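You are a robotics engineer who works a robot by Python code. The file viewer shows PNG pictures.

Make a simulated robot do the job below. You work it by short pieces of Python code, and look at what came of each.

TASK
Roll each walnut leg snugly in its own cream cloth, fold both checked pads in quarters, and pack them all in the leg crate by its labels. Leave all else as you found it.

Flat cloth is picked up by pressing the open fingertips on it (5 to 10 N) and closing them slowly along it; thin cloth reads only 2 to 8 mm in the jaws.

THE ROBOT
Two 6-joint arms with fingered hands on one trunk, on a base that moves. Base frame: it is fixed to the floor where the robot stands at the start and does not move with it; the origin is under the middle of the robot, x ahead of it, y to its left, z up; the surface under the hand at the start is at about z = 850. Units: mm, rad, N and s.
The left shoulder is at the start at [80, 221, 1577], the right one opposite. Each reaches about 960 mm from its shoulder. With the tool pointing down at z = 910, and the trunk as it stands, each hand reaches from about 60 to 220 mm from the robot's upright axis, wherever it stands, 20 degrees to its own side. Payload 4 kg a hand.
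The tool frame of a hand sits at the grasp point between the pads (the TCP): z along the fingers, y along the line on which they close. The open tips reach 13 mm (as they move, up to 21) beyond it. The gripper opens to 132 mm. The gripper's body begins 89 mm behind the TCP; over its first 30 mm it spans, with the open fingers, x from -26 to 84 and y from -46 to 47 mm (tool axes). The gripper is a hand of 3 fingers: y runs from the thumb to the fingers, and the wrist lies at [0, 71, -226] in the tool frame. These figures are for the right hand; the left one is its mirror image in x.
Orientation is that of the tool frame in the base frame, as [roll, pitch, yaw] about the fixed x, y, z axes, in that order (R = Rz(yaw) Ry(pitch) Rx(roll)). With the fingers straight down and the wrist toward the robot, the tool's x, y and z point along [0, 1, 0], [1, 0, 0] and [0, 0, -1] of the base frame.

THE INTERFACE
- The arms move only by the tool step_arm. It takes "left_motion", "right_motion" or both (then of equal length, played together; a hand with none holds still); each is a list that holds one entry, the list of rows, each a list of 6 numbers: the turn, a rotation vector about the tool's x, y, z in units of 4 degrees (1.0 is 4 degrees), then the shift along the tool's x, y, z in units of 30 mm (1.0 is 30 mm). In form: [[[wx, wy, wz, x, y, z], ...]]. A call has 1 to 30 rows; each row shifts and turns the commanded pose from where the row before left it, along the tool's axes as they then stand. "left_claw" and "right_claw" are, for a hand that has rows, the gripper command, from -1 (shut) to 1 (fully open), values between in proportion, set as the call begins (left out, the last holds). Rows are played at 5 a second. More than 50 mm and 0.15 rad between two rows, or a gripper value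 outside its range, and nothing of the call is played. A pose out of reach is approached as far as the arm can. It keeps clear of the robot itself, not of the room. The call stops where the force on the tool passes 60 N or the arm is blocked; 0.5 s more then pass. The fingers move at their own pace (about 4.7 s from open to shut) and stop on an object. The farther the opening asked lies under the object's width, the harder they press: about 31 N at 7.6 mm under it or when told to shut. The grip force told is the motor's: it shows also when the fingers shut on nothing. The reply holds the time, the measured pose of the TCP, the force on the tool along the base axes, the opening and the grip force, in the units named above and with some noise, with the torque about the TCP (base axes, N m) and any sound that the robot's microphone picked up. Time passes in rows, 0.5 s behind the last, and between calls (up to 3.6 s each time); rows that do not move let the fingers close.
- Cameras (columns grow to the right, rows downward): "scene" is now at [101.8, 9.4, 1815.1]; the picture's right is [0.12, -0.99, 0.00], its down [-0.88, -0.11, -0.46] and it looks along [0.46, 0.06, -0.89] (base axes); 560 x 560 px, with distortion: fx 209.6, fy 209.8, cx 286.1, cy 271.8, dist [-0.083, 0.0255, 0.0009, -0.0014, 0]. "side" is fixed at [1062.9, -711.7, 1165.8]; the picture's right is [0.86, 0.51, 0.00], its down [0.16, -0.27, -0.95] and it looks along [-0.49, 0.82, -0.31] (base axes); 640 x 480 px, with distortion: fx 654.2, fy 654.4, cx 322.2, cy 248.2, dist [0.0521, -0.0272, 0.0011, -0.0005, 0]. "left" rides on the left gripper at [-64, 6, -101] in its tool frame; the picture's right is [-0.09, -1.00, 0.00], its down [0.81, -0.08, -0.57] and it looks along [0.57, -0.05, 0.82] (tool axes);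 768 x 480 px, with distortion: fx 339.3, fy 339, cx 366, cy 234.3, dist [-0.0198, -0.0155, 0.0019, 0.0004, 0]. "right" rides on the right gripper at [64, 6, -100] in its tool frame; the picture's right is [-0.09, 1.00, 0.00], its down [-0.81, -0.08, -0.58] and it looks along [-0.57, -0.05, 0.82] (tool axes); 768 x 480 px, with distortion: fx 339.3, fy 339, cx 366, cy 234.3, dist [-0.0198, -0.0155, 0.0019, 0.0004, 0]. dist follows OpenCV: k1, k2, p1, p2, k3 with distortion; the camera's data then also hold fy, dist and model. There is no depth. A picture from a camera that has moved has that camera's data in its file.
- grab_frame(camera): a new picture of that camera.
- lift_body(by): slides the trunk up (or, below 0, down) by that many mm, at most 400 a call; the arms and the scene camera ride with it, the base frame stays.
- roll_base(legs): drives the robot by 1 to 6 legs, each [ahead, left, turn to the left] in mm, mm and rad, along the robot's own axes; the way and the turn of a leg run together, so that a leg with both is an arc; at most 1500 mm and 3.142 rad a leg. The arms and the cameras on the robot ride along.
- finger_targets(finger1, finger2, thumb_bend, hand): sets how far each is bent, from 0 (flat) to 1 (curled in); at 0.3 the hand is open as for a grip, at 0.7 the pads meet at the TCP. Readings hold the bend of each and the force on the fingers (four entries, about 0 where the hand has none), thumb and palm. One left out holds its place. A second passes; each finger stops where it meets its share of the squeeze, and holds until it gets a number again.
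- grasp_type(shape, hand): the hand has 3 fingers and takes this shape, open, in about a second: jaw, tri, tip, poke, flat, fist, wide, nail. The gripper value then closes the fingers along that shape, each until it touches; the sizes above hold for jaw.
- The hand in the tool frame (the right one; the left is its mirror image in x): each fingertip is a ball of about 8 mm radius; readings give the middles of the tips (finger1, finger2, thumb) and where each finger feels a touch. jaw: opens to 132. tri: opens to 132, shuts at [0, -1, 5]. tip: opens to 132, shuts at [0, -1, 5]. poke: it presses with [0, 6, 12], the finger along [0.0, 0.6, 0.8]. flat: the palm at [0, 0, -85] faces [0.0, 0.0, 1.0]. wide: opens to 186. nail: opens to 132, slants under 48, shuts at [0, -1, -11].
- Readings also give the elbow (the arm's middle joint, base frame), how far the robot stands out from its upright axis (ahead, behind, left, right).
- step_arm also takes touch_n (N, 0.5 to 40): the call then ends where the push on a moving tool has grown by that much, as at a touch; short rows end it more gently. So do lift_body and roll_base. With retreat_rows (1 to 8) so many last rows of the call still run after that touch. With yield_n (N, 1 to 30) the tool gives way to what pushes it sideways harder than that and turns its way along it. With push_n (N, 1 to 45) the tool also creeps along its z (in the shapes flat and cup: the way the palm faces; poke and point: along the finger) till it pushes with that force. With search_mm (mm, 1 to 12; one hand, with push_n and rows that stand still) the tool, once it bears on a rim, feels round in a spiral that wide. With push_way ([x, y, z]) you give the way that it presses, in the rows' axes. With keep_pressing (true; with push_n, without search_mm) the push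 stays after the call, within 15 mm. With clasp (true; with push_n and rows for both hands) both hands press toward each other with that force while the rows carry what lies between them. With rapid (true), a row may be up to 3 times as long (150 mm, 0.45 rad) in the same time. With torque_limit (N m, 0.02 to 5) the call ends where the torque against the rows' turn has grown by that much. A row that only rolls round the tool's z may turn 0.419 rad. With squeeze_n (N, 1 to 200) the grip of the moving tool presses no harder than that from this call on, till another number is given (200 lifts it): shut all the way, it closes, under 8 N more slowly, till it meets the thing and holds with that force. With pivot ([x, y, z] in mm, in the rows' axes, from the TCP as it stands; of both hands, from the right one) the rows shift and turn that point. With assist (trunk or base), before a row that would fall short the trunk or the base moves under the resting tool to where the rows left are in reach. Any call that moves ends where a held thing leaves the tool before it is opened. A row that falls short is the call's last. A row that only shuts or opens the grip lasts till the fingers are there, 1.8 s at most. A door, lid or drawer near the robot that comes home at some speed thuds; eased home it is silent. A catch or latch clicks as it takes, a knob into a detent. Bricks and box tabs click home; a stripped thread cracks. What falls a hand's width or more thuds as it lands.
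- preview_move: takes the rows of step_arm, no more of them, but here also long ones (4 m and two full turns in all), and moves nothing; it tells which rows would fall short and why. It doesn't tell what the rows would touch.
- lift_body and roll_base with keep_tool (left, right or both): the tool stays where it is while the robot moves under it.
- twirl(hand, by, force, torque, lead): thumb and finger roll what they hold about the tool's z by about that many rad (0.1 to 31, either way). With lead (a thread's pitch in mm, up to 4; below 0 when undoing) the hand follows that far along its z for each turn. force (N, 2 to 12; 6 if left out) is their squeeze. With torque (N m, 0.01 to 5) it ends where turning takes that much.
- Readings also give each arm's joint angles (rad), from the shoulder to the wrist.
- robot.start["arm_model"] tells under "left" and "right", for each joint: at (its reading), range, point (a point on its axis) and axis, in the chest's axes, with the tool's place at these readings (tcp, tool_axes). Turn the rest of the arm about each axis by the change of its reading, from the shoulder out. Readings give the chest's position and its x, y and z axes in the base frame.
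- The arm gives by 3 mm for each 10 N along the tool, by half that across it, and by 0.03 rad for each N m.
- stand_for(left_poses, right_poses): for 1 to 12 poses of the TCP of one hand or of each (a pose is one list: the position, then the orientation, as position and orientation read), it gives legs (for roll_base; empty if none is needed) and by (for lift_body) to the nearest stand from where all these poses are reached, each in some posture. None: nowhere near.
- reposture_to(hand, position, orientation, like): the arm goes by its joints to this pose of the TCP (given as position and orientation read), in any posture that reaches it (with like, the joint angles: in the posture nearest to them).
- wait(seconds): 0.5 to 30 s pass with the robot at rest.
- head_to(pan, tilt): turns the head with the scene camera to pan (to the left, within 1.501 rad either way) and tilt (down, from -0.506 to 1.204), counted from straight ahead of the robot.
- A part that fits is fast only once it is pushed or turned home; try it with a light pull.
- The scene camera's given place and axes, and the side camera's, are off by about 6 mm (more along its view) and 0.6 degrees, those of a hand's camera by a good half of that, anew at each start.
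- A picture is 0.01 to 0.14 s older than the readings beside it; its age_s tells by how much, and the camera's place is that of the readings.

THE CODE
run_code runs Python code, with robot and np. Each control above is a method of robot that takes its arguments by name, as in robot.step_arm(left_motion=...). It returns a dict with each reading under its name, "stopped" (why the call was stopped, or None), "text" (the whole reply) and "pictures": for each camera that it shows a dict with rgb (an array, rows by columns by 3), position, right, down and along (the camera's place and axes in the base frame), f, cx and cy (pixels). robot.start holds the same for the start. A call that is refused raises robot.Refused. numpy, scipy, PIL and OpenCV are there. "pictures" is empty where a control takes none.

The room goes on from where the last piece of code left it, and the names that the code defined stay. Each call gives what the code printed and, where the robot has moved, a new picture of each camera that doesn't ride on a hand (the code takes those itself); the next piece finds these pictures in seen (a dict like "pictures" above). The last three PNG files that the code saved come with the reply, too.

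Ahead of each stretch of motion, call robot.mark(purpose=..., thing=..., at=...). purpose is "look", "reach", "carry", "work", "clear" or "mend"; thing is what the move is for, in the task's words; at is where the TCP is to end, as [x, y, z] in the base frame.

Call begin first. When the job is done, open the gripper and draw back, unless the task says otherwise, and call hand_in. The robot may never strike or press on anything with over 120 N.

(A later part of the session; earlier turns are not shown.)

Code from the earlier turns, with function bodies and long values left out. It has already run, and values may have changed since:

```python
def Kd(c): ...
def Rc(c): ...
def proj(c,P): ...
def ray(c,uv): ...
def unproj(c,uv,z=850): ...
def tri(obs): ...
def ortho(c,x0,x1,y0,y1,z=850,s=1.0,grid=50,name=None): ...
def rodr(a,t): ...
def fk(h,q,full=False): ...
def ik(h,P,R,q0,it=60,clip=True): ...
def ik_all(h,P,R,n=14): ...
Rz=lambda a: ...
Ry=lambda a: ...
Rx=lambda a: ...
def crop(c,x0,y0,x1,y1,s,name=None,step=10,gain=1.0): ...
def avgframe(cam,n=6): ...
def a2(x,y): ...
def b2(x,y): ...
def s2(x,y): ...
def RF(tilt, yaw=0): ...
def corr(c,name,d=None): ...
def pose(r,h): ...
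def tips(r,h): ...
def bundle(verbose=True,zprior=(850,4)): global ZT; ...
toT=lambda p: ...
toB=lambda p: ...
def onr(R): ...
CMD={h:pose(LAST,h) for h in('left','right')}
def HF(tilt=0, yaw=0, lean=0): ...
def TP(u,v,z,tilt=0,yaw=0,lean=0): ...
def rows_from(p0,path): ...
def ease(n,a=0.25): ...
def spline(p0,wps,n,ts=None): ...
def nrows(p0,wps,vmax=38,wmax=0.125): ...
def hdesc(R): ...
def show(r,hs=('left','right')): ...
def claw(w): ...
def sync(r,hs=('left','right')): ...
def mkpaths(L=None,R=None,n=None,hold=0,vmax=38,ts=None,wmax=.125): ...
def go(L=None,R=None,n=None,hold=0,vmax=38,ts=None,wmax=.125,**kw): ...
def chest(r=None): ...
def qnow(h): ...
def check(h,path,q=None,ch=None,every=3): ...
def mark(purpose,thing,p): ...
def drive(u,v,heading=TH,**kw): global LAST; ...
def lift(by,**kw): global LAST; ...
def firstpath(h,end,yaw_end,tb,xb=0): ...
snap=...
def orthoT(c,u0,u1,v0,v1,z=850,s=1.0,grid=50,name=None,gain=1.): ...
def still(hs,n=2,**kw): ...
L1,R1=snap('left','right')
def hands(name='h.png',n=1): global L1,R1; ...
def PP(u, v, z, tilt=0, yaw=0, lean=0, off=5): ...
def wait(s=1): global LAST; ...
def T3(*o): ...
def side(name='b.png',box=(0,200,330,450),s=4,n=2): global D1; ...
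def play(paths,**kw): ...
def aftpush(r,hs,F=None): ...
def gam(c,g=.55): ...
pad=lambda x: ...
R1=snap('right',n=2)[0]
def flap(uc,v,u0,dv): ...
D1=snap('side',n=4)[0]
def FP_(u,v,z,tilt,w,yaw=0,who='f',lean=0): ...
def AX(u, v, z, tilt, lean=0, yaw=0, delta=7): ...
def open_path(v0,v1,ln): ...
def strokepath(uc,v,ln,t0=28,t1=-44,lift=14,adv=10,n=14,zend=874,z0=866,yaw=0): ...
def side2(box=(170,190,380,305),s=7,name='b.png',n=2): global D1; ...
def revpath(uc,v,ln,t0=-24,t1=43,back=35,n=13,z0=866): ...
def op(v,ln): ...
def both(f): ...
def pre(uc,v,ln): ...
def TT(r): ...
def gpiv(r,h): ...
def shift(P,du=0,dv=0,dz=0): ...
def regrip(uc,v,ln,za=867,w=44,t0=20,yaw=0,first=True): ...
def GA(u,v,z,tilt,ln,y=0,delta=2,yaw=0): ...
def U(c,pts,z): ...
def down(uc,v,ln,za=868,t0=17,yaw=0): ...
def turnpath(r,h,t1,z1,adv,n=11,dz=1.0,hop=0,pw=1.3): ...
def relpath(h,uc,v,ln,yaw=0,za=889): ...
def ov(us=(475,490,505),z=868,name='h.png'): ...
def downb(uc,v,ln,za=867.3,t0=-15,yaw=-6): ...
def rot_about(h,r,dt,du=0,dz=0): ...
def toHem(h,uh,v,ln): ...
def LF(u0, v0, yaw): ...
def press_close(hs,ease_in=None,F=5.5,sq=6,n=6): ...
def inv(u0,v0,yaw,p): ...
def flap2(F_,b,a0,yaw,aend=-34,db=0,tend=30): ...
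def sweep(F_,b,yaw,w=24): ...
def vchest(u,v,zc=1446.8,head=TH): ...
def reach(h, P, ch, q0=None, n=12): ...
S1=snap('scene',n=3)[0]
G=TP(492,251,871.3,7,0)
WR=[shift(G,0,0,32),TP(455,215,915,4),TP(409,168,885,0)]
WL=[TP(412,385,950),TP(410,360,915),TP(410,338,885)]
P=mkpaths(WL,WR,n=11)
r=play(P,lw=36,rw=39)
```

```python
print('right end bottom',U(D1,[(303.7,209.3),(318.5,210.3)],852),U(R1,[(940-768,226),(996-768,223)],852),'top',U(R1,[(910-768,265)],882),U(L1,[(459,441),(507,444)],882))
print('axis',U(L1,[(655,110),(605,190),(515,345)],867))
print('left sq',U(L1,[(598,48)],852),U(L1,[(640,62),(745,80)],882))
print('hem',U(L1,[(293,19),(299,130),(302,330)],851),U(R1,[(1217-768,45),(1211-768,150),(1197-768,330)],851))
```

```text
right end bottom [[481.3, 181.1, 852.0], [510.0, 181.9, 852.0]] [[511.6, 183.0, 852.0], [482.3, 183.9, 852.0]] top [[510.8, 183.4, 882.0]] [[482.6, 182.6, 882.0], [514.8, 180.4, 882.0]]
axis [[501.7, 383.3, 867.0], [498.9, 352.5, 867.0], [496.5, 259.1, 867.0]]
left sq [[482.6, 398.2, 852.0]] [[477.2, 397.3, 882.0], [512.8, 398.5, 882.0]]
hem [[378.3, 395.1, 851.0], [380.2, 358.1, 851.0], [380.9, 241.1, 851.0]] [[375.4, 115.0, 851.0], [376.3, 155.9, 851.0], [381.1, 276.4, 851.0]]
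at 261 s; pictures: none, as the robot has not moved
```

```python
G=TP(496.5,304,872,0,0)
WL=[TP(435,330,912),TP(485,308,915),TP(496.5,304,895),G]
mark('mend','walnut leg on its cream cloth',G)
r=go(L=WL,n=10,hold=1,lw=44); TT(r)
side2((220,160,430,250),7,'a.png')
r=still(['left'],2,lw=0,squeeze_n=14); TT(r)
hands(); side2((220,160,430,250),7)
```

```text
t 263.5 stopped None
  left [496.8 302.3 871.7] tilt,yaw,lean [0.1 0.2 0.3] err [ 0.3 -1.7 -0.3] F [ 0.2 -0.2 -0.6] w 43.4 g 0.1 ff [0.1, 0.0, 0.0, 0.0, 0.0, 0.0]
   ["left joints allow a turn about the tool's z of: [0.349, -1.396]"]
   tips left [[466.6, 314.0, 866.4], [467.2, 289.9, 866.6], [528.2, 302.9, 867.9]] gap 61.2
   tips right [[381.3, 154.9, 880.0], [381.6, 178.8, 879.7], [437.6, 167.4, 881.2]] gap 56.2
t 265.5 stopped None
  left [496.7 302.4 871.5] tilt,yaw,lean [0.1 0.2 0.3] err [ 0.2 -1.6 -0.5] F [ 0.3 -0.5 -0.3] w 27.3 g 13.6 ff [6.7, 6.7, 0.0, 0.0, 12.7, 0.0]
   ['left_mean force: [0.11, 0.04, -0.35]', 'left_touch: [[-11.0, 15.8, 5.2], [12.4, 15.9, 5.1], [-0.2, -15.4, 5.2]]', 'right_mean force: [0.32, -0.79, 0.71]', "left joints allow a turn about the tool's z of: [0.349, -1.396]"]
   tips left [[474.7, 314.3, 866.6], [475.2, 290.0, 865.9], [517.4, 302.0, 868.7]] gap 42.4
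   tips right [[381.4, 154.9, 880.0], [381.7, 178.8, 879.7], [437.7, 167.5, 881.2]] gap 56.2
at 266 s; pictures: scene, side, a.png, h.png, b.png
```

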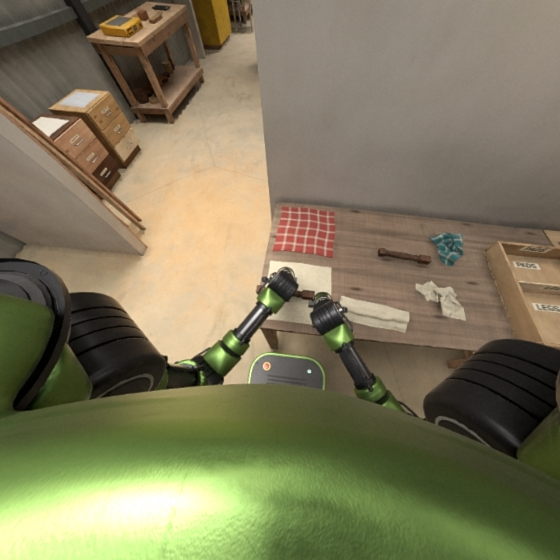

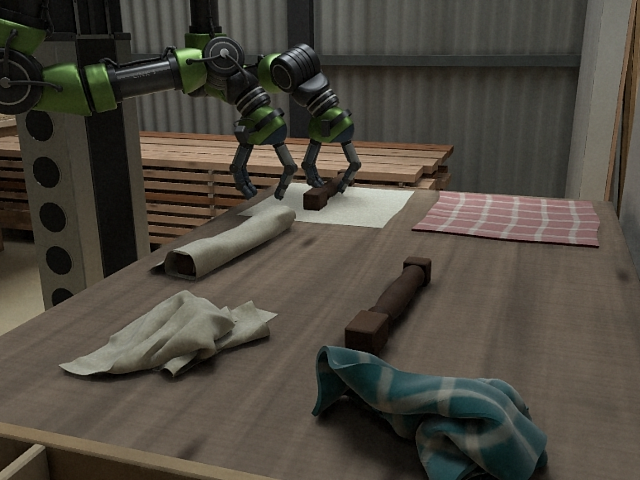

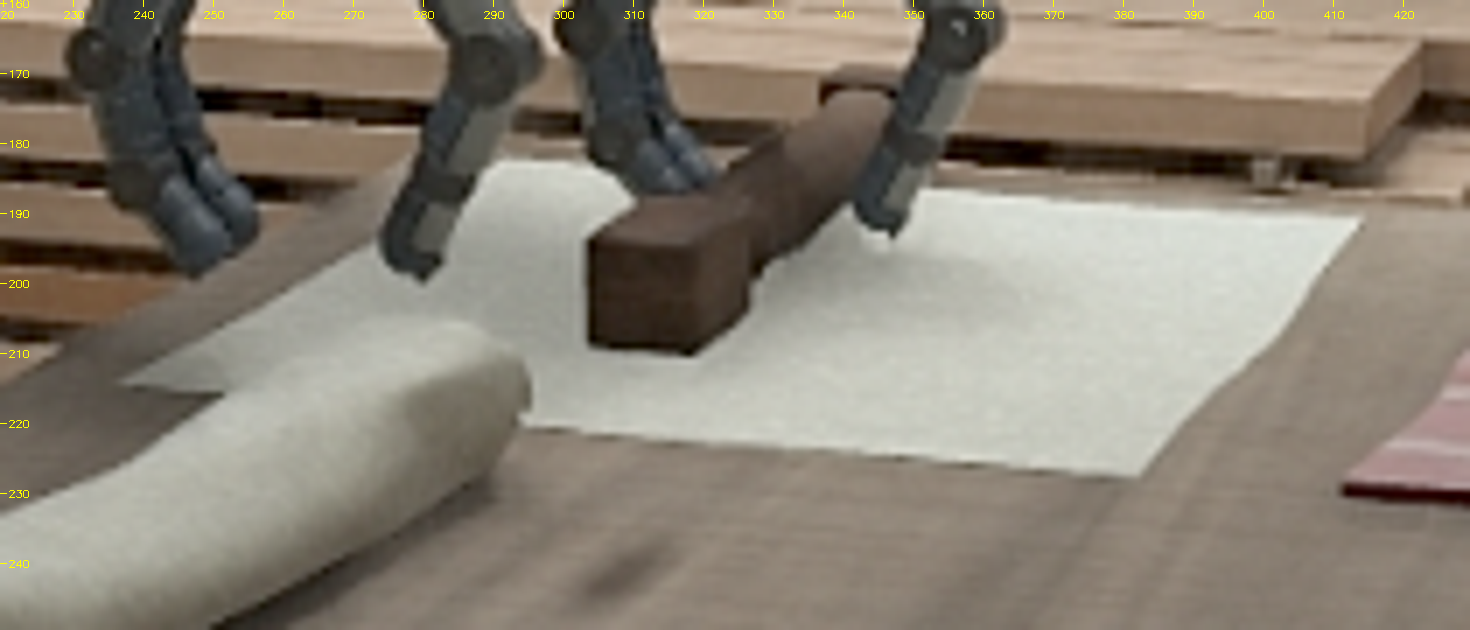

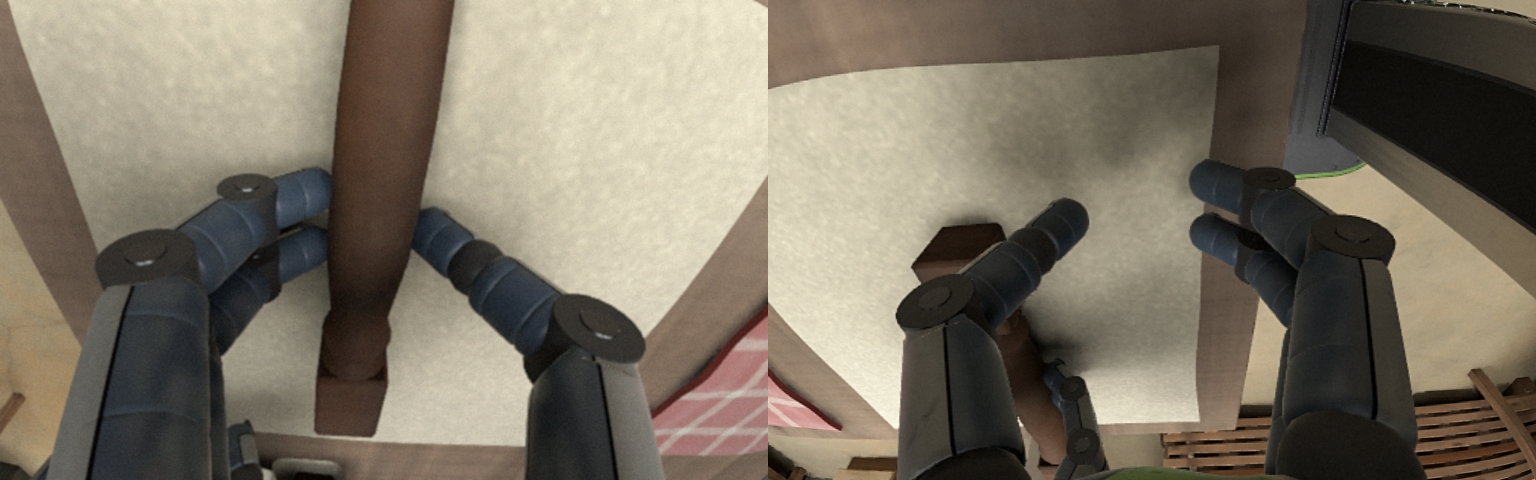

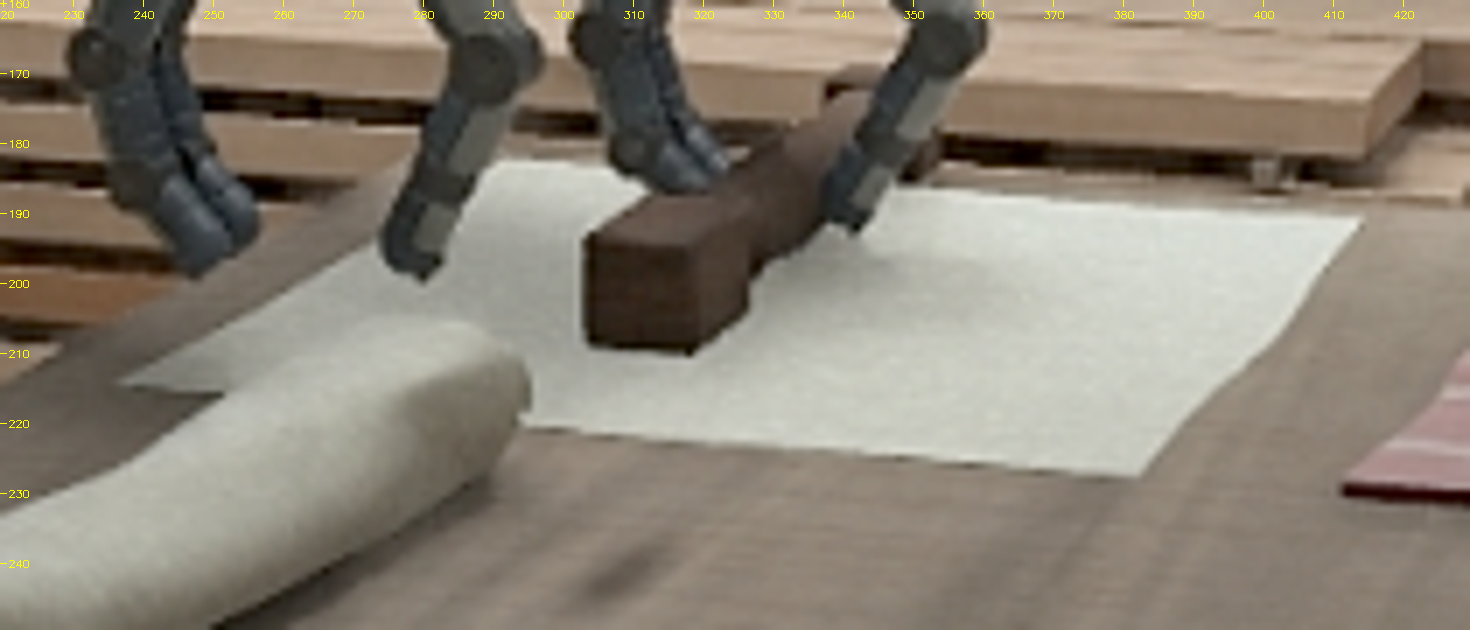

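```python
G=TP(495.5,254.5,872.3,0,0)
mark('mend','walnut leg on its cream cloth',G)
r=go(L=[TP(496.5,301,883),TP(496,278,887),TP(495.5,257,882),G],n=9,hold=1); TT(r)
hands(); side2((220,160,430,250),7)
```

```text
t 267.7 stopped None
  left [496.  253.2 872.5] tilt,yaw,lean [0.1 0.2 0.4] err [ 0.5 -1.3  0.2] F [ 0.5 -0.2 -1.2] w 27.3 g 14.0 ff [6.7, 6.6, 0.0, 0.0, 12.7, 0.0]
   ['left_touch: [[-10.1, 16.3, 4.8], [12.4, 15.7, 4.6], [-0.7, -15.3, 5.0]]', "left joints allow a turn about the tool's z of: [0.349, -1.222]"]
   tips left [[474.0, 265.0, 867.6], [474.5, 240.7, 866.9], [516.7, 252.8, 869.7]] gap 42.4
   tips right [[381.4, 154.8, 879.9], [381.7, 178.7, 879.6], [437.7, 167.4, 881.1]] gap 56.2
at 268 s; pictures: scene, side, h.png, b.png
```

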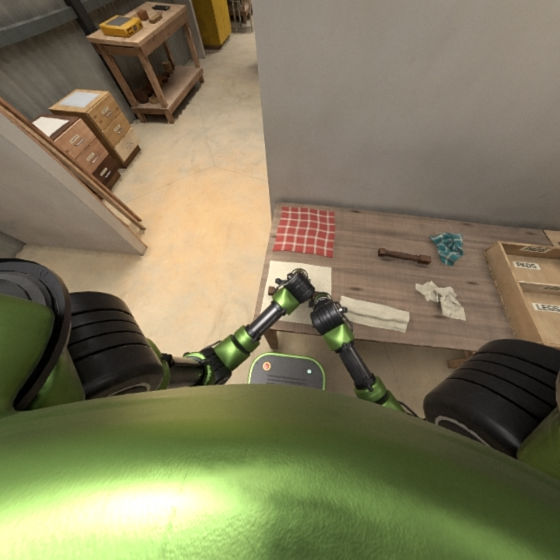

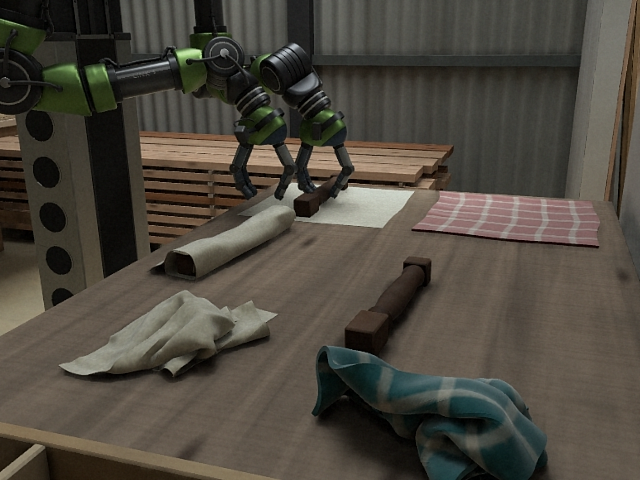

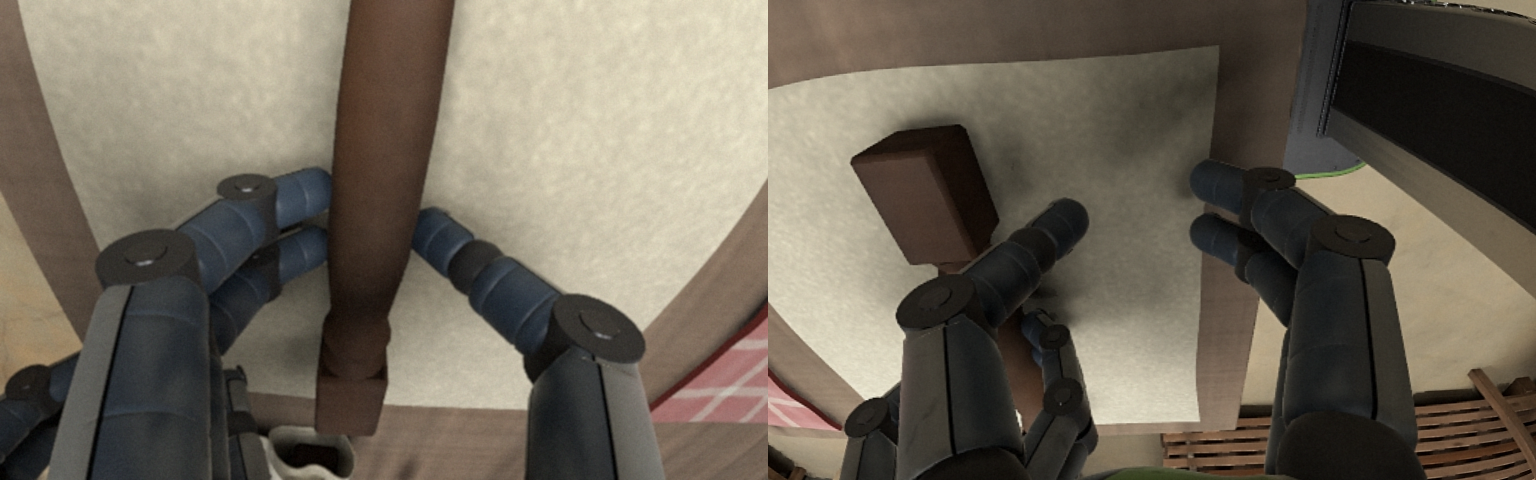

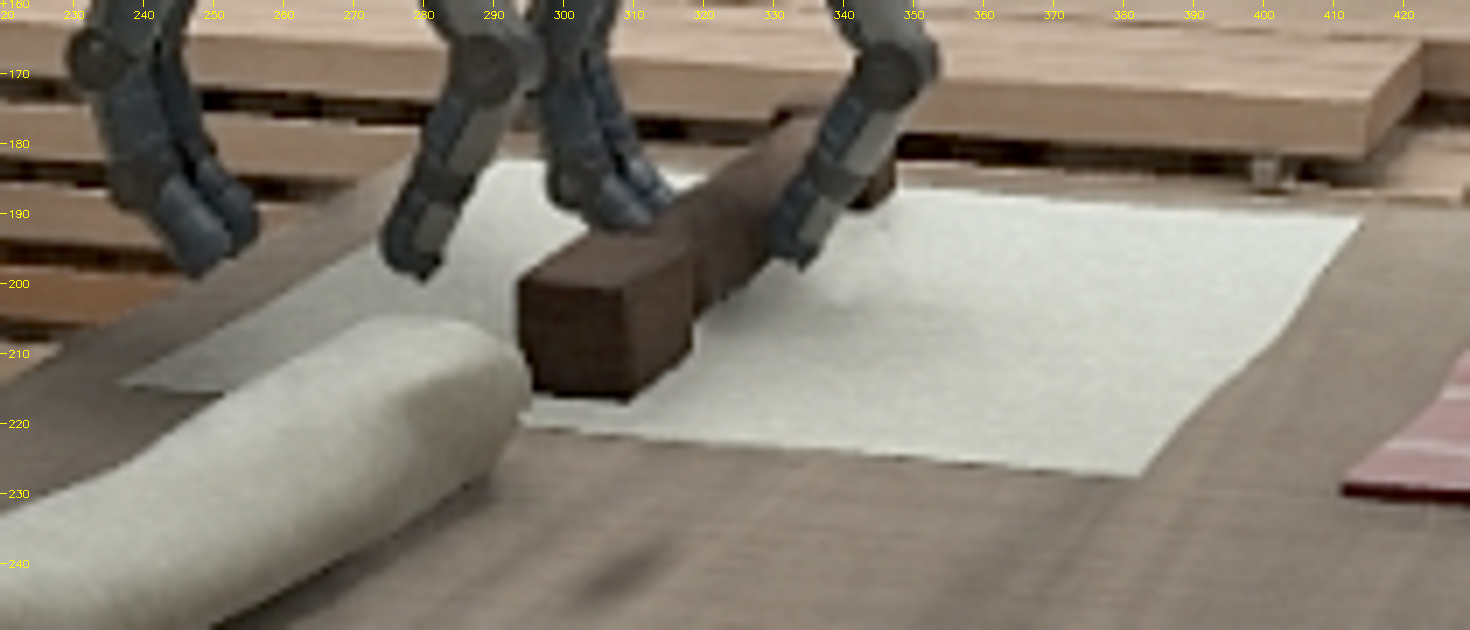

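```python
print(U(R1,[(897-768,131),(963-768,126)],852))
r=still(['left'],2,lw=40)
PL,PR=TP(411.3,339,865.3),TP(408,169,865.3)
mark('reach','near hem of the cream cloth',PL)
WL=[TP(495,255,902),TP(460,295,915),TP(418,333,890),PL]
r=go(L=WL,R=[PR],n=12,hold=1,rw=35,lw=37) if False else None
P=mkpaths(WL,None,n=12,hold=1); PRp=spline(CMD['right'],[PR],5); P['right']=[CMD['right']]*7+PRp+[PR]
r=play(P,rw=35,lw=36.5); TT(r)
hands()
```

```text
[[510.2, 133.7, 852.0], [480.7, 134.8, 852.0]]
t 269.1 stopped None
  left [496.  253.3 872.7] tilt,yaw,lean [0.1 0.2 0.3] err [ 0.5 -1.2  0.4] F [ 0.  -0.3  0.1] w 39.3 g 0.0 ff [0.0, 0.1, 0.0, 0.1, 0.1, 0.1]
   ['left_mean force: [0.26, -0.06, -0.34]', 'right_mean force: [0.36, -0.77, 0.71]', "left joints allow a turn about the tool's z of: [0.349, -1.222]"]
t 272.0 stopped None
  left [411.3 337.9 865.9] tilt,yaw,lean [0.1 0.2 0.3] err [ 0.  -1.1  0.6] F [ 0.2 -0.5  0.3] w 36.7 g 0.1 ff [0.0, 0.1, 0.1, 0.0, 0.0, 0.0]
  right [408.8 168.5 865.4] tilt,yaw,lean [0.2 0.  0.1] err [ 0.8 -0.5  0.1] F [ 0.1 -0.5  2.3] w 34.3 g 0.0 ff [0.0, 0.1, 0.1, 0.1, 0.0, 0.0]
   ["left joints allow a turn about the tool's z of: [0.349, -1.222]", "right joints allow a turn about the tool's z of: [1.222, -0.349]"]
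   tips left [[384.5, 349.8, 859.6], [385.3, 325.7, 859.8], [438.7, 338.0, 861.4]] gap 53.9
   tips right [[383.4, 156.2, 860.5], [384.1, 179.8, 859.9], [434.4, 168.2, 861.2]] gap 50.6
at 272 s; pictures: scene, side, h.png
```

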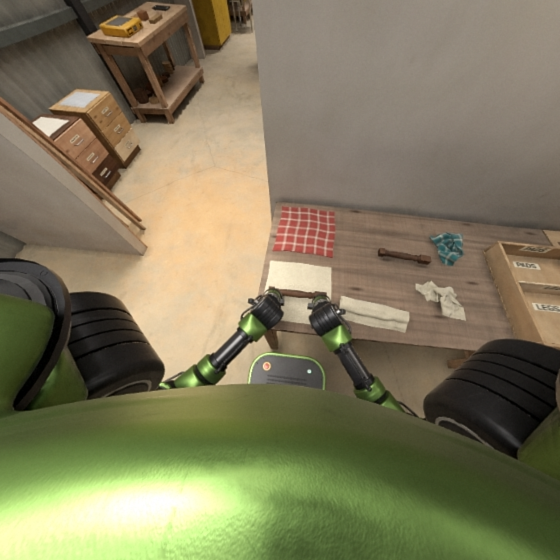

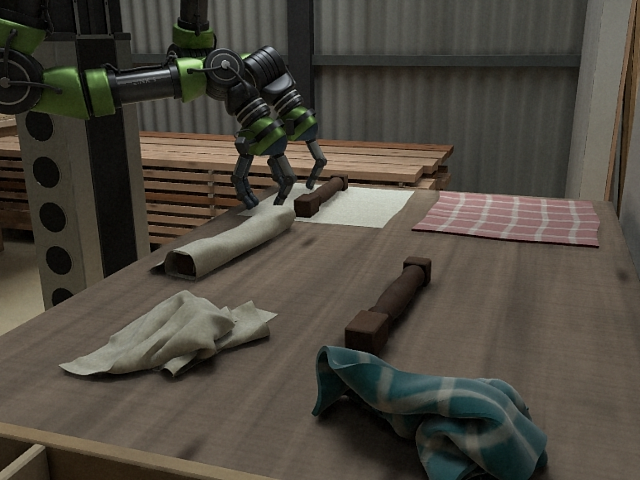

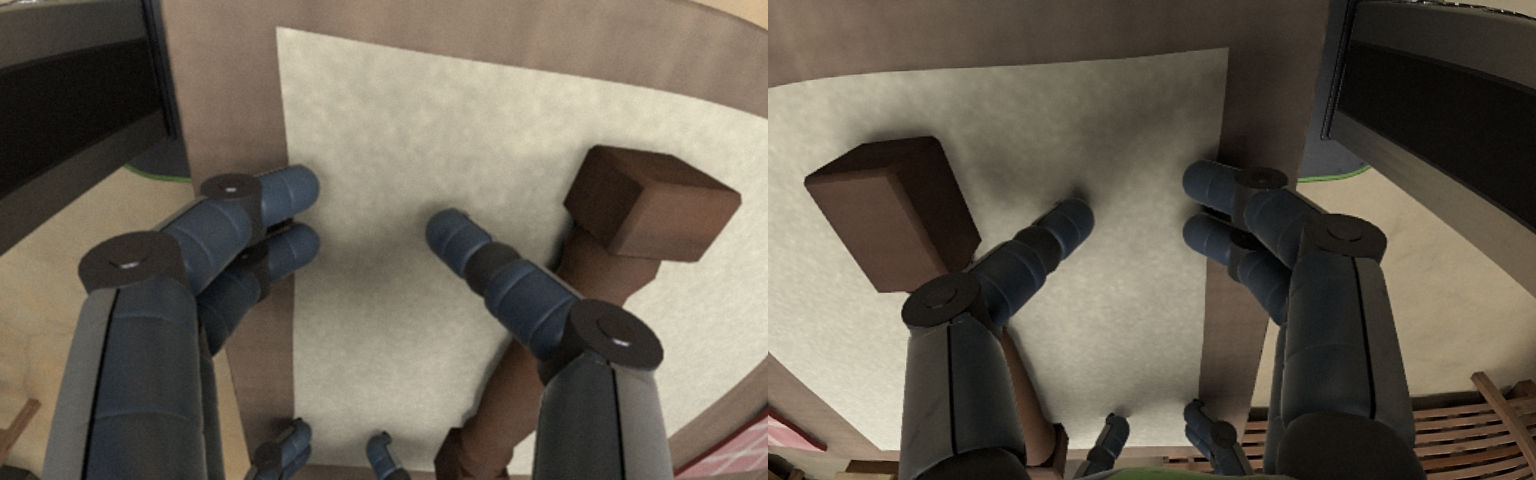

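```python
mark('work','pinch the near hem of the cream cloth',CMD['right'])
r=press_close(['left','right'],{'left':(0,-4),'right':(0,4)})
hands(); side2((220,160,430,250),7)
```

```text
t 273.3 stopped None
  left [411.1 337.7 864.4] tilt,yaw,lean [0.  0.2 0.3] err [-0.2 -1.3 -0.9] F [-0.   0.8  4.4] w 38.7 g 0.1 ff [0.1, 0.1, 0.1, 0.0, 0.1, 0.0]
  right [408.6 168.6 864.8] tilt,yaw,lean [0.2 0.  0.1] err [ 0.6 -0.4 -0.5] F [-0.2 -1.1  5. ] w 35.4 g 0.1 ff [0.0, 0.0, 0.0, 0.0, 0.0, 0.1]
   ['left_mean force: [-0.09, 0.36, 4.35]', 'right_mean force: [0.19, -0.96, 4.47]', "left joints allow a turn about the tool's z of: [0.349, -1.222]", "right joints allow a turn about the tool's z of: [1.222, -0.349]"]
t 277.0 stopped None
  left [411.4 334.5 865.4] tilt,yaw,lean [0.3 0.2 0.4] err [0.3 0.8 2.6] F [1.  1.1 4.4] w 0.0 g 6.2 ff [0.0, 0.0, 0.0, 0.1, 0.0, 0.0]
  right [408.9 171.9 865.2] tilt,yaw,lean [ 0.2 -0.1  0.1] err [ 0.3 -0.7  2. ] F [ 0.4 -2.4  6.1] w 0.0 g 5.9 ff [0.0, 0.0, 0.0, 0.1, 0.1, 0.0]
   ["left joints allow a turn about the tool's z of: [0.349, -1.222]", "right joints allow a turn about the tool's z of: [1.222, -0.349]"]
   tips left [[407.1, 346.7, 859.3], [406.2, 322.8, 859.5], [418.9, 334.0, 861.2]] gap 12.2
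   tips right [[403.3, 160.8, 860.1], [403.0, 183.9, 860.4], [416.4, 171.0, 861.5]] gap 13.2
at 277 s; pictures: scene, side, h.png, b.png
```

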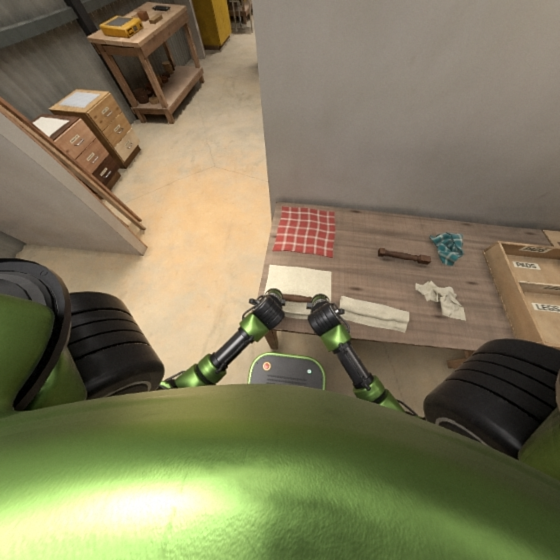

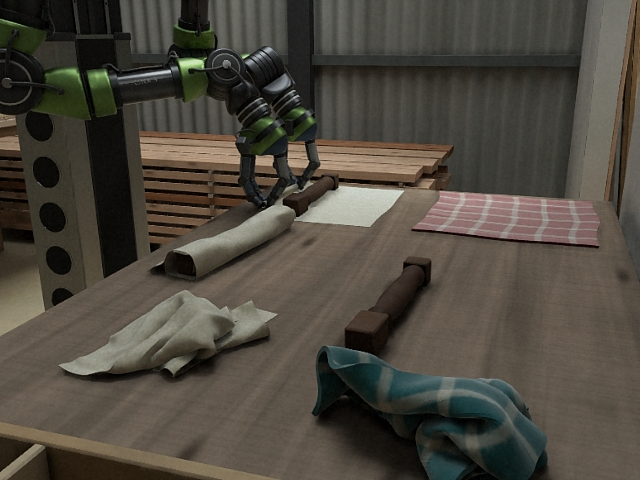

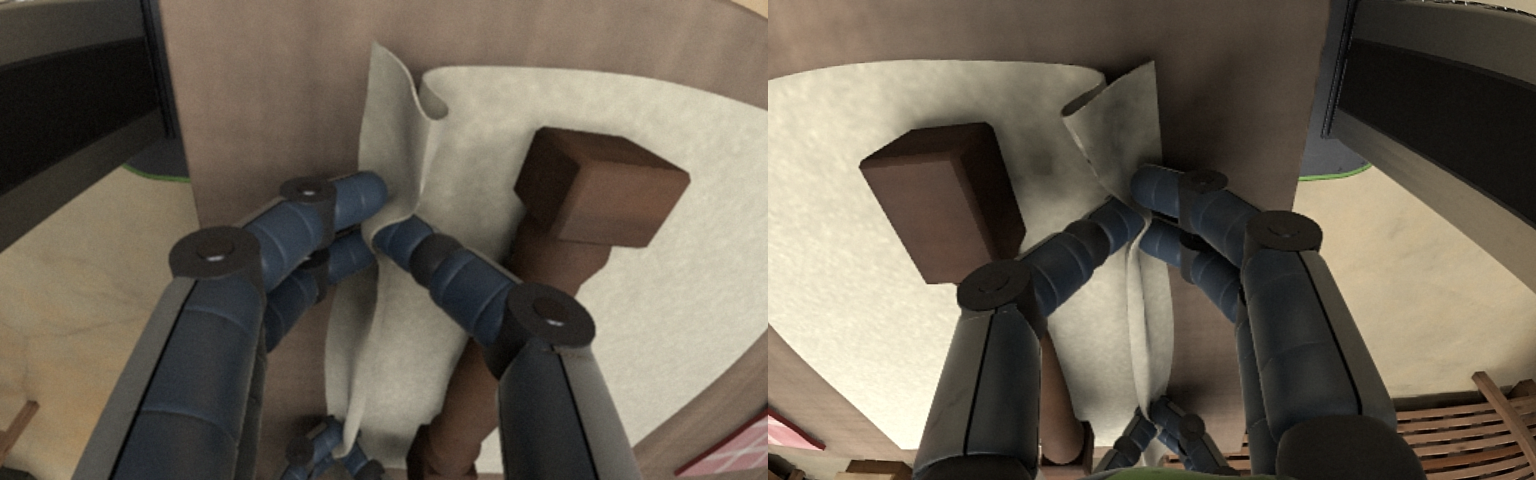

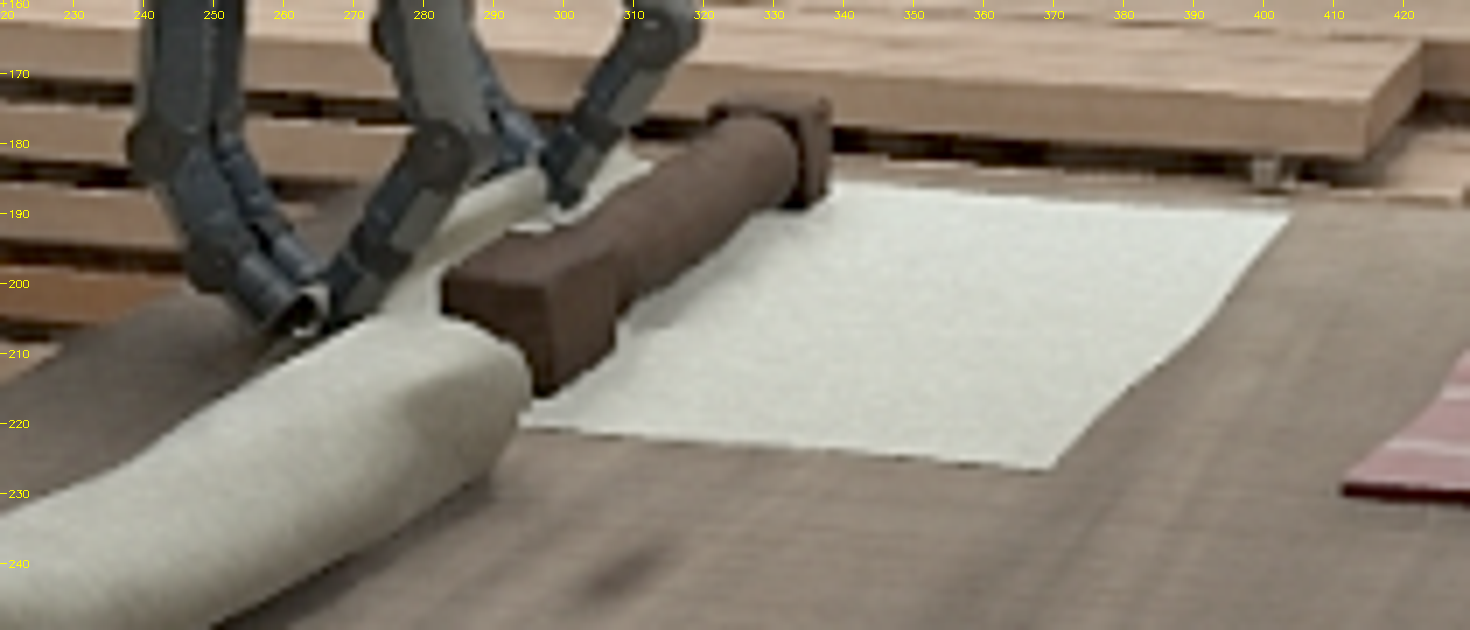

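```python
print(U(R1,[(915-768,129),(987-768,123)],852),U(L1,[(542,128),(514,188)],852))
def flap1(u0,uc,v,dv=0,yaw=0):
    return [PP(u0+2,v,868,-1,yaw),PP(uc-52,v+dv*.4,880,-5,yaw),PP(uc-34,v+dv,896,-11,yaw),PP(uc-17,v+dv,902,-17,yaw),PP(uc-3,v+dv,901,-22,yaw)]
WL=flap1(411,475,334,-1); WR=flap1(408.6,474,172.5,1)
mark('work','wrap the cream cloth over the walnut leg',WR[-1])
P=mkpaths(WL,WR,n=11)
for h in P: check(h,P[h],every=20)
r=play(P); TT(r)
hands(); side2((220,150,430,240),7)
```

```text
[[487.4, 133.7, 852.0], [460.0, 134.4, 852.0]] [[464.1, 371.6, 852.0], [462.3, 349.4, 852.0]]
left 0 [-0.64 -0.4   2.09 -0.43 -1.15 -2.43]  dq 0.03
left 10 [-0.4  -0.02  1.91 -0.12 -1.59 -2.76]  dq 0.02
right 0 [-0.64 -0.4   2.1  -0.43 -1.15 -2.44]  dq 0.02
right 10 [-0.39 -0.03  1.91 -0.12 -1.59 -2.77]  dq 0.02
t 279.6 stopped None
  left [474.3 332.4 904.6] tilt,yaw,lean [-22.    0.2   0.2] err [ 0.4 -0.6 -1. ] F [ 0.9 -0.6  0.3] w 0.0 g 6.2 ff [0.0, 0.1, 0.1, 0.0, 0.0, 0.0]
  right [472.6 173.8 905.2] tilt,yaw,lean [-22.   -0.3  -0. ] err [-0.2  0.3 -0.4] F [ 0.1 -0.6  0.5] w 0.0 g 6.1 ff [0.0, 0.0, 0.0, 0.0, 0.0, 0.0]
   ["left joints allow a turn about the tool's z of: [0.175, -0.873]", "right joints allow a turn about the tool's z of: [0.873, -0.175]"]
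   tips left [[467.9, 344.6, 900.5], [467.3, 320.7, 901.1], [479.7, 331.9, 897.9]] gap 12.2
   tips right [[465.4, 162.7, 902.6], [464.6, 185.2, 901.9], [477.3, 174.2, 899.7]] gap 12.4
at 280 s; pictures: scene, side, h.png, b.png
```

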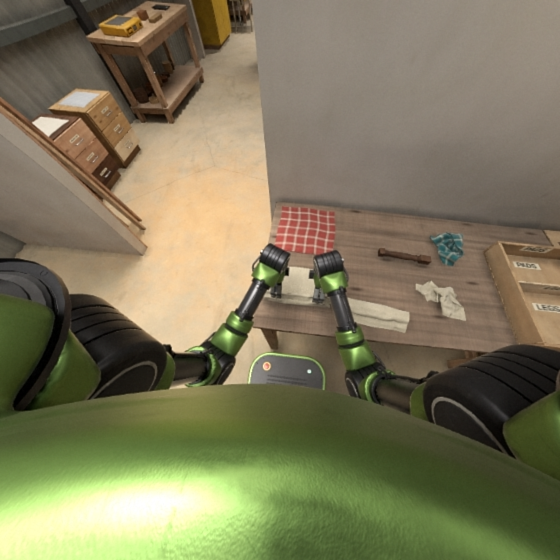

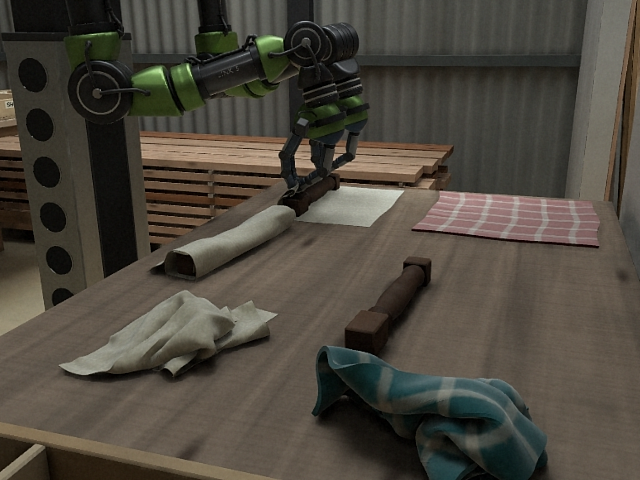

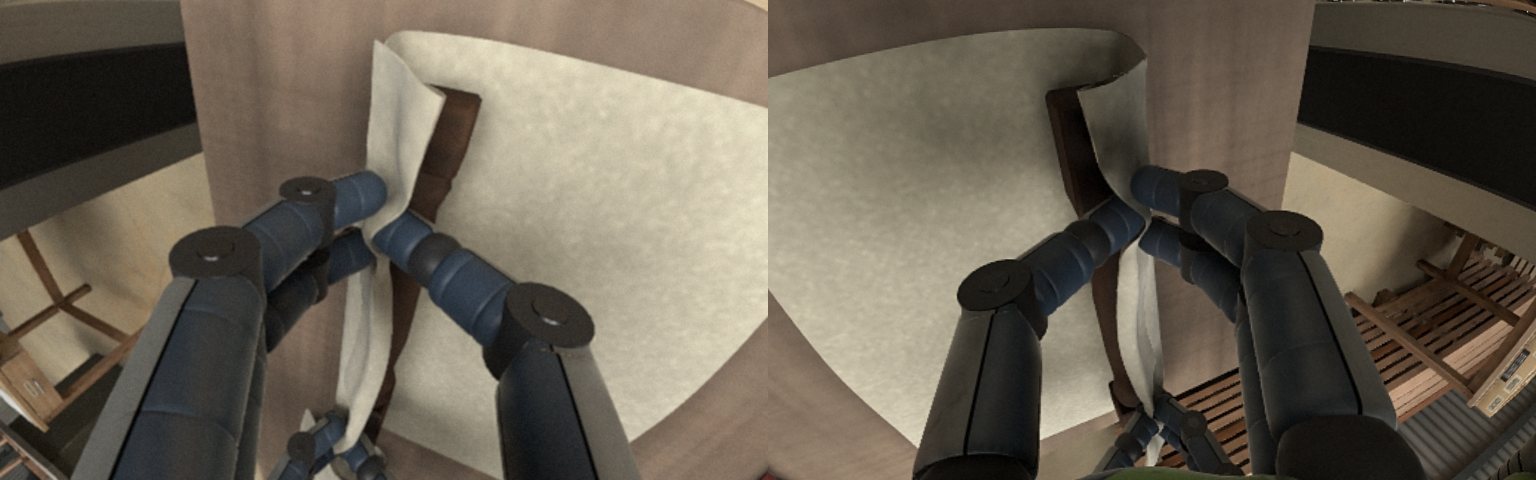

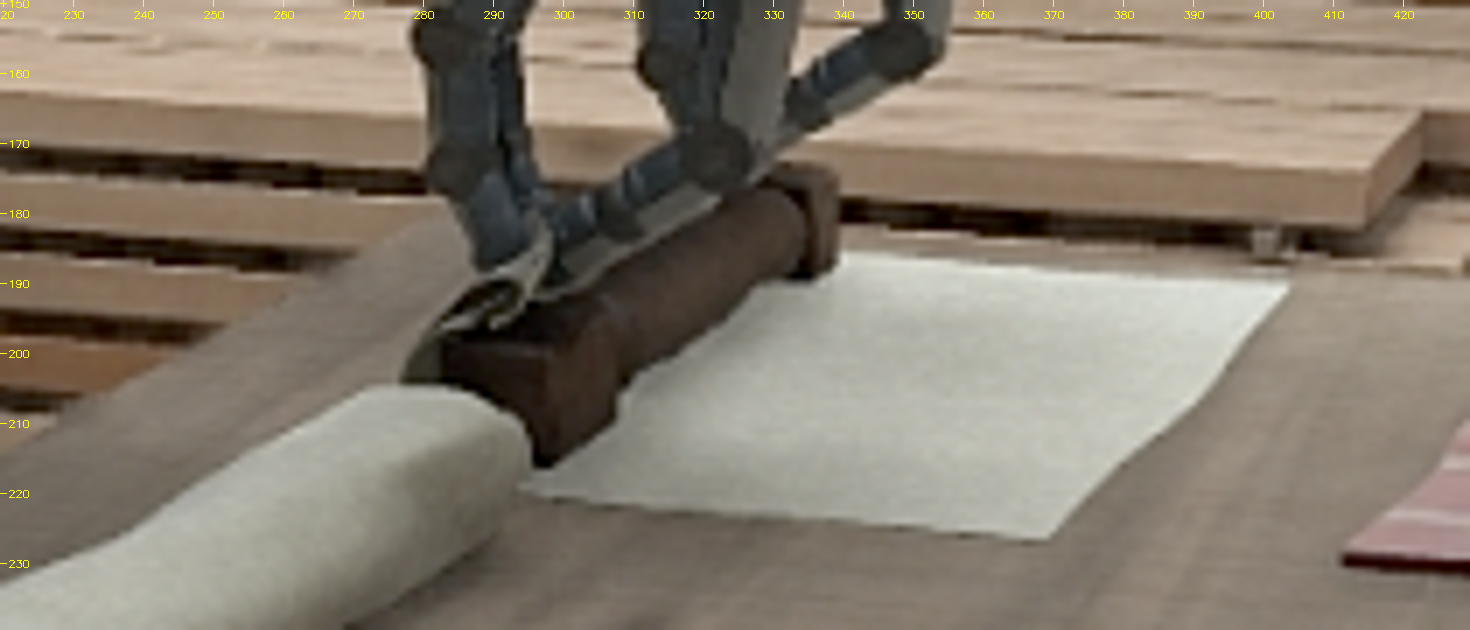

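```python
r=still(['left','right'],3,lw=20,rw=20)
hands(); side2((220,150,430,240),7)
```

```text
t 280.9 stopped None
  left [474.4 332.4 904.5] tilt,yaw,lean [-22.    0.2   0.1] err [ 0.5 -0.6 -1.1] F [ 1.  -0.5  0.3] w 19.8 g 0.0 ff [0.1, 0.1, 0.1, 0.0, 0.1, 0.1]
  right [472.8 173.9 905.1] tilt,yaw,lean [-22.   -0.3  -0. ] err [-0.1  0.4 -0.5] F [ 0.2 -0.5  0.5] w 18.7 g 0.0 ff [0.0, 0.0, 0.1, 0.0, 0.0, 0.0]
   ['left_mean force: [0.9, -0.46, 0.42]', 'right_mean force: [0.2, -0.5, 0.49]', "left joints allow a turn about the tool's z of: [0.175, -0.873]", "right joints allow a turn about the tool's z of: [0.873, -0.175]"]
at 281 s; pictures: scene, side, h.png, b.png
```

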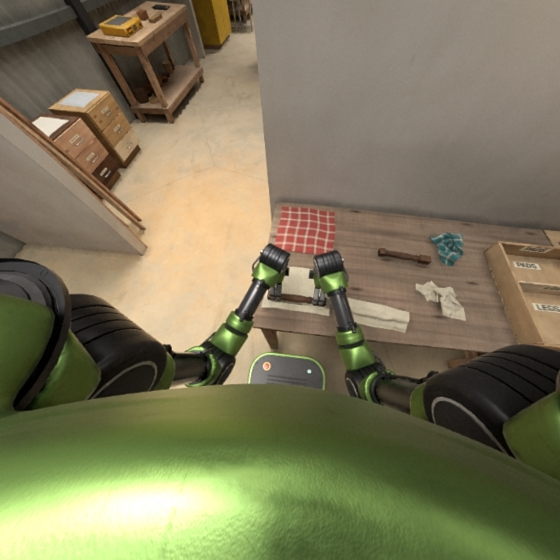

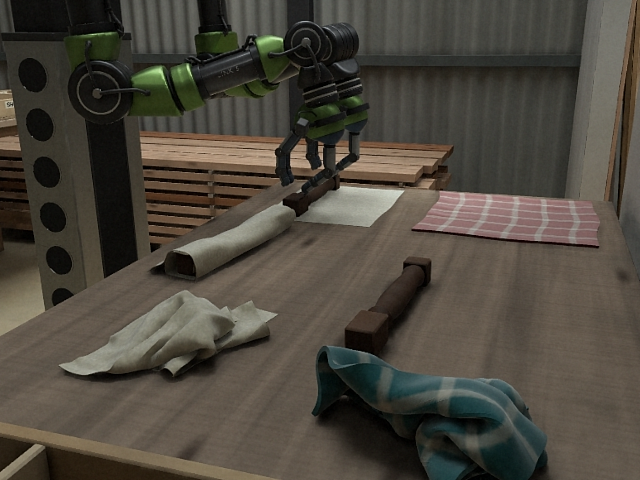

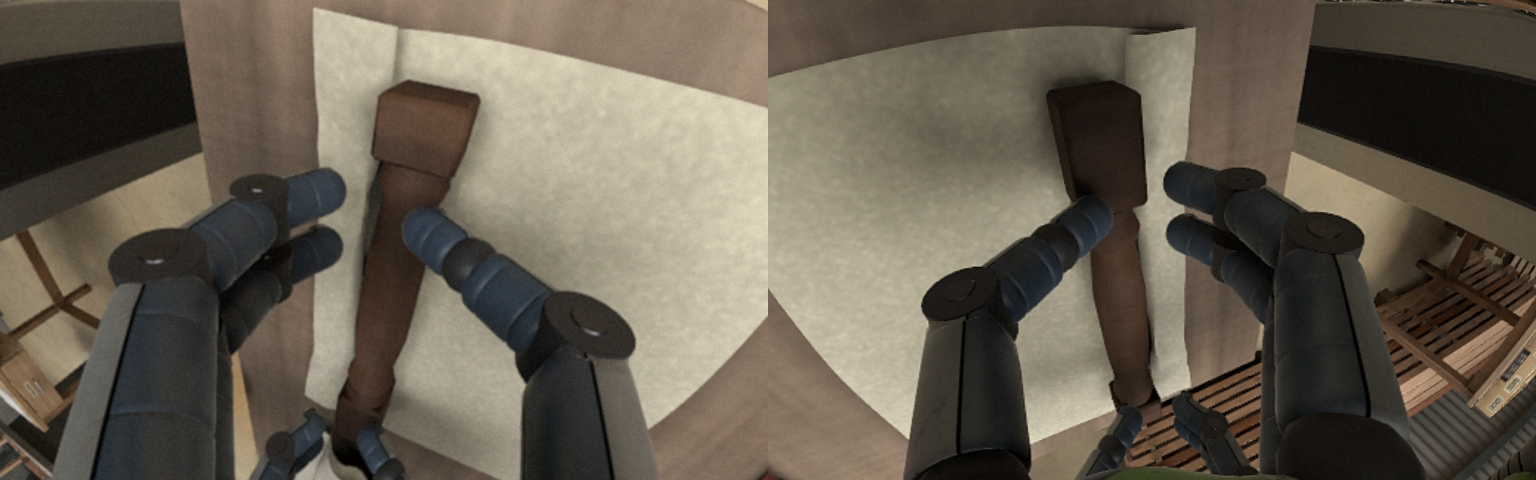

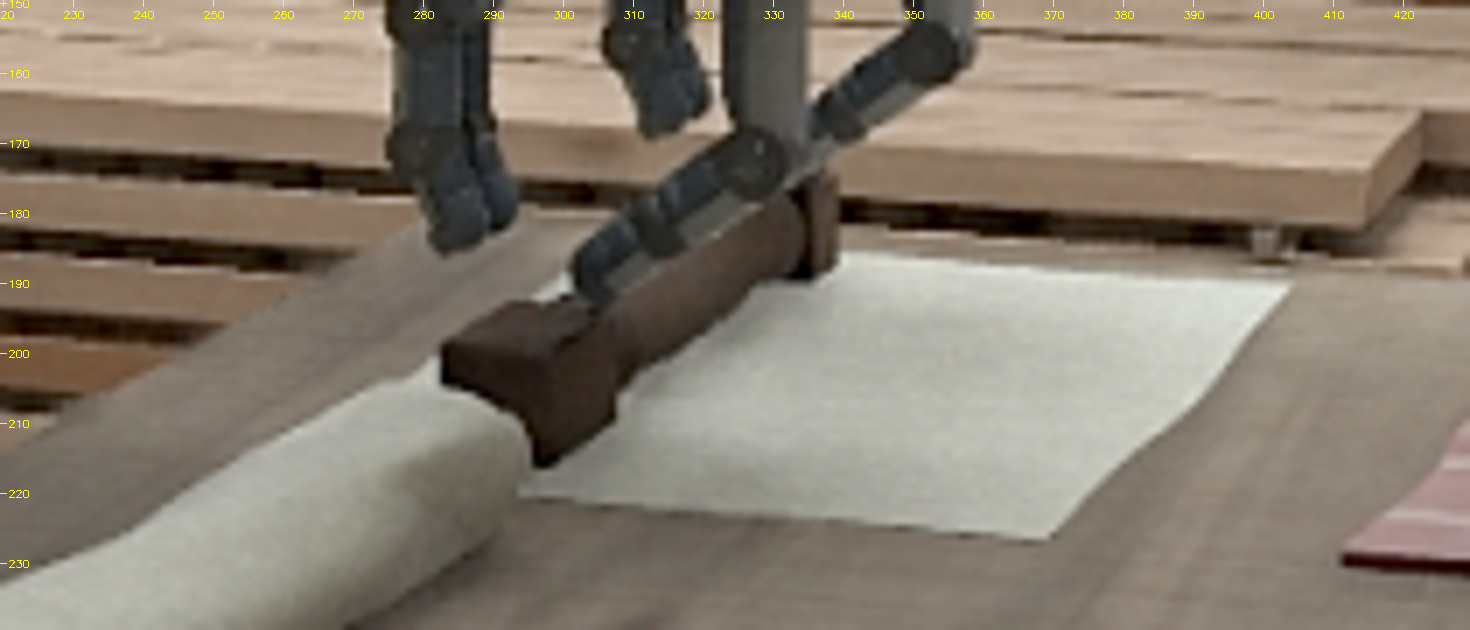

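```python
print('far',U(D1,[(369.5,226.5),(392,206.5),(403.5,190)],851), U(L1,[(630,455),(700,385),(767,320)],851),U(R1,[(905-768,440),(840-768,370),(769-768,290)],851))
print('near hem',U(L1,[(313,8),(319,130),(312,300),(305,392)],855),U(R1,[(1197-768,28),(1189-768,140),(1190-768,388)],855))
def farpinch(u,v,yaw=0): return TP(u-7-26.3,v,865.3,0,yaw)
```

```text
far [[624.8, 108.3, 851.0], [632.9, 249.6, 851.0], [627.0, 388.7, 851.0]] [[637.7, 195.0, 851.0], [633.7, 266.0, 851.0], [634.1, 311.9, 851.0]] [[632.0, 324.6, 851.0], [629.0, 247.3, 851.0], [627.6, 189.3, 851.0]]
near hem [[423.2, 393.8, 855.0], [427.5, 344.9, 855.0], [425.3, 230.0, 855.0], [419.8, 114.6, 855.0]] [[417.9, 118.2, 855.0], [422.4, 169.1, 855.0], [422.7, 405.0, 855.0]]
at 281 s; pictures: none, as the robot has not moved
```

```python
PL,PR=farpinch(631,334),farpinch(628.5,166)
def over(P,u,z,t): 
    q=toT(P[0]); return TP(u,q[1],z,t)
WL=[over(PL,490,920,-16),over(PL,565,912,-4),over(PL,595,882,0),PL]; WR=[over(PR,490,920,-16),over(PR,563,912,-4),over(PR,592.5,882,0),PR]
mark('reach','far hem of the cream cloth',PR)
r=go(L=WL,R=WR,n=12,hold=1,lw=35.5,rw=35.5); TT(r)
hands()
```

```text
t 283.7 stopped None
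  left [598.2 333.6 864.9] tilt,yaw,lean [-0.2  0.1 -0. ] err [ 0.5 -0.4 -0.4] F [-0.3 -0.2  1.5] w 35.6 g 0.1 ff [0.1, 0.1, 0.0, 0.0, 0.3, 0.2]
  right [595.4 166.1 865.6] tilt,yaw,lean [-0.  -0.2  0.3] err [0.2 0.1 0.3] F [ 0.6 -0.5  1.2] w 33.8 g 0.0 ff [0.0, 0.0, 0.0, 0.1, 0.0, 0.1]
   ["left joints allow a turn about the tool's z of: [0.175, -1.745]", "right joints allow a turn about the tool's z of: [1.745, -0.175]"]
   tips left [[572.5, 344.9, 860.4], [572.5, 321.4, 860.1], [624.7, 333.7, 859.9]] gap 52.1
   tips right [[569.1, 154.7, 859.4], [571.3, 177.9, 859.0], [622.3, 166.0, 860.9]] gap 52.0
at 284 s; pictures: scene, side, h.png
```

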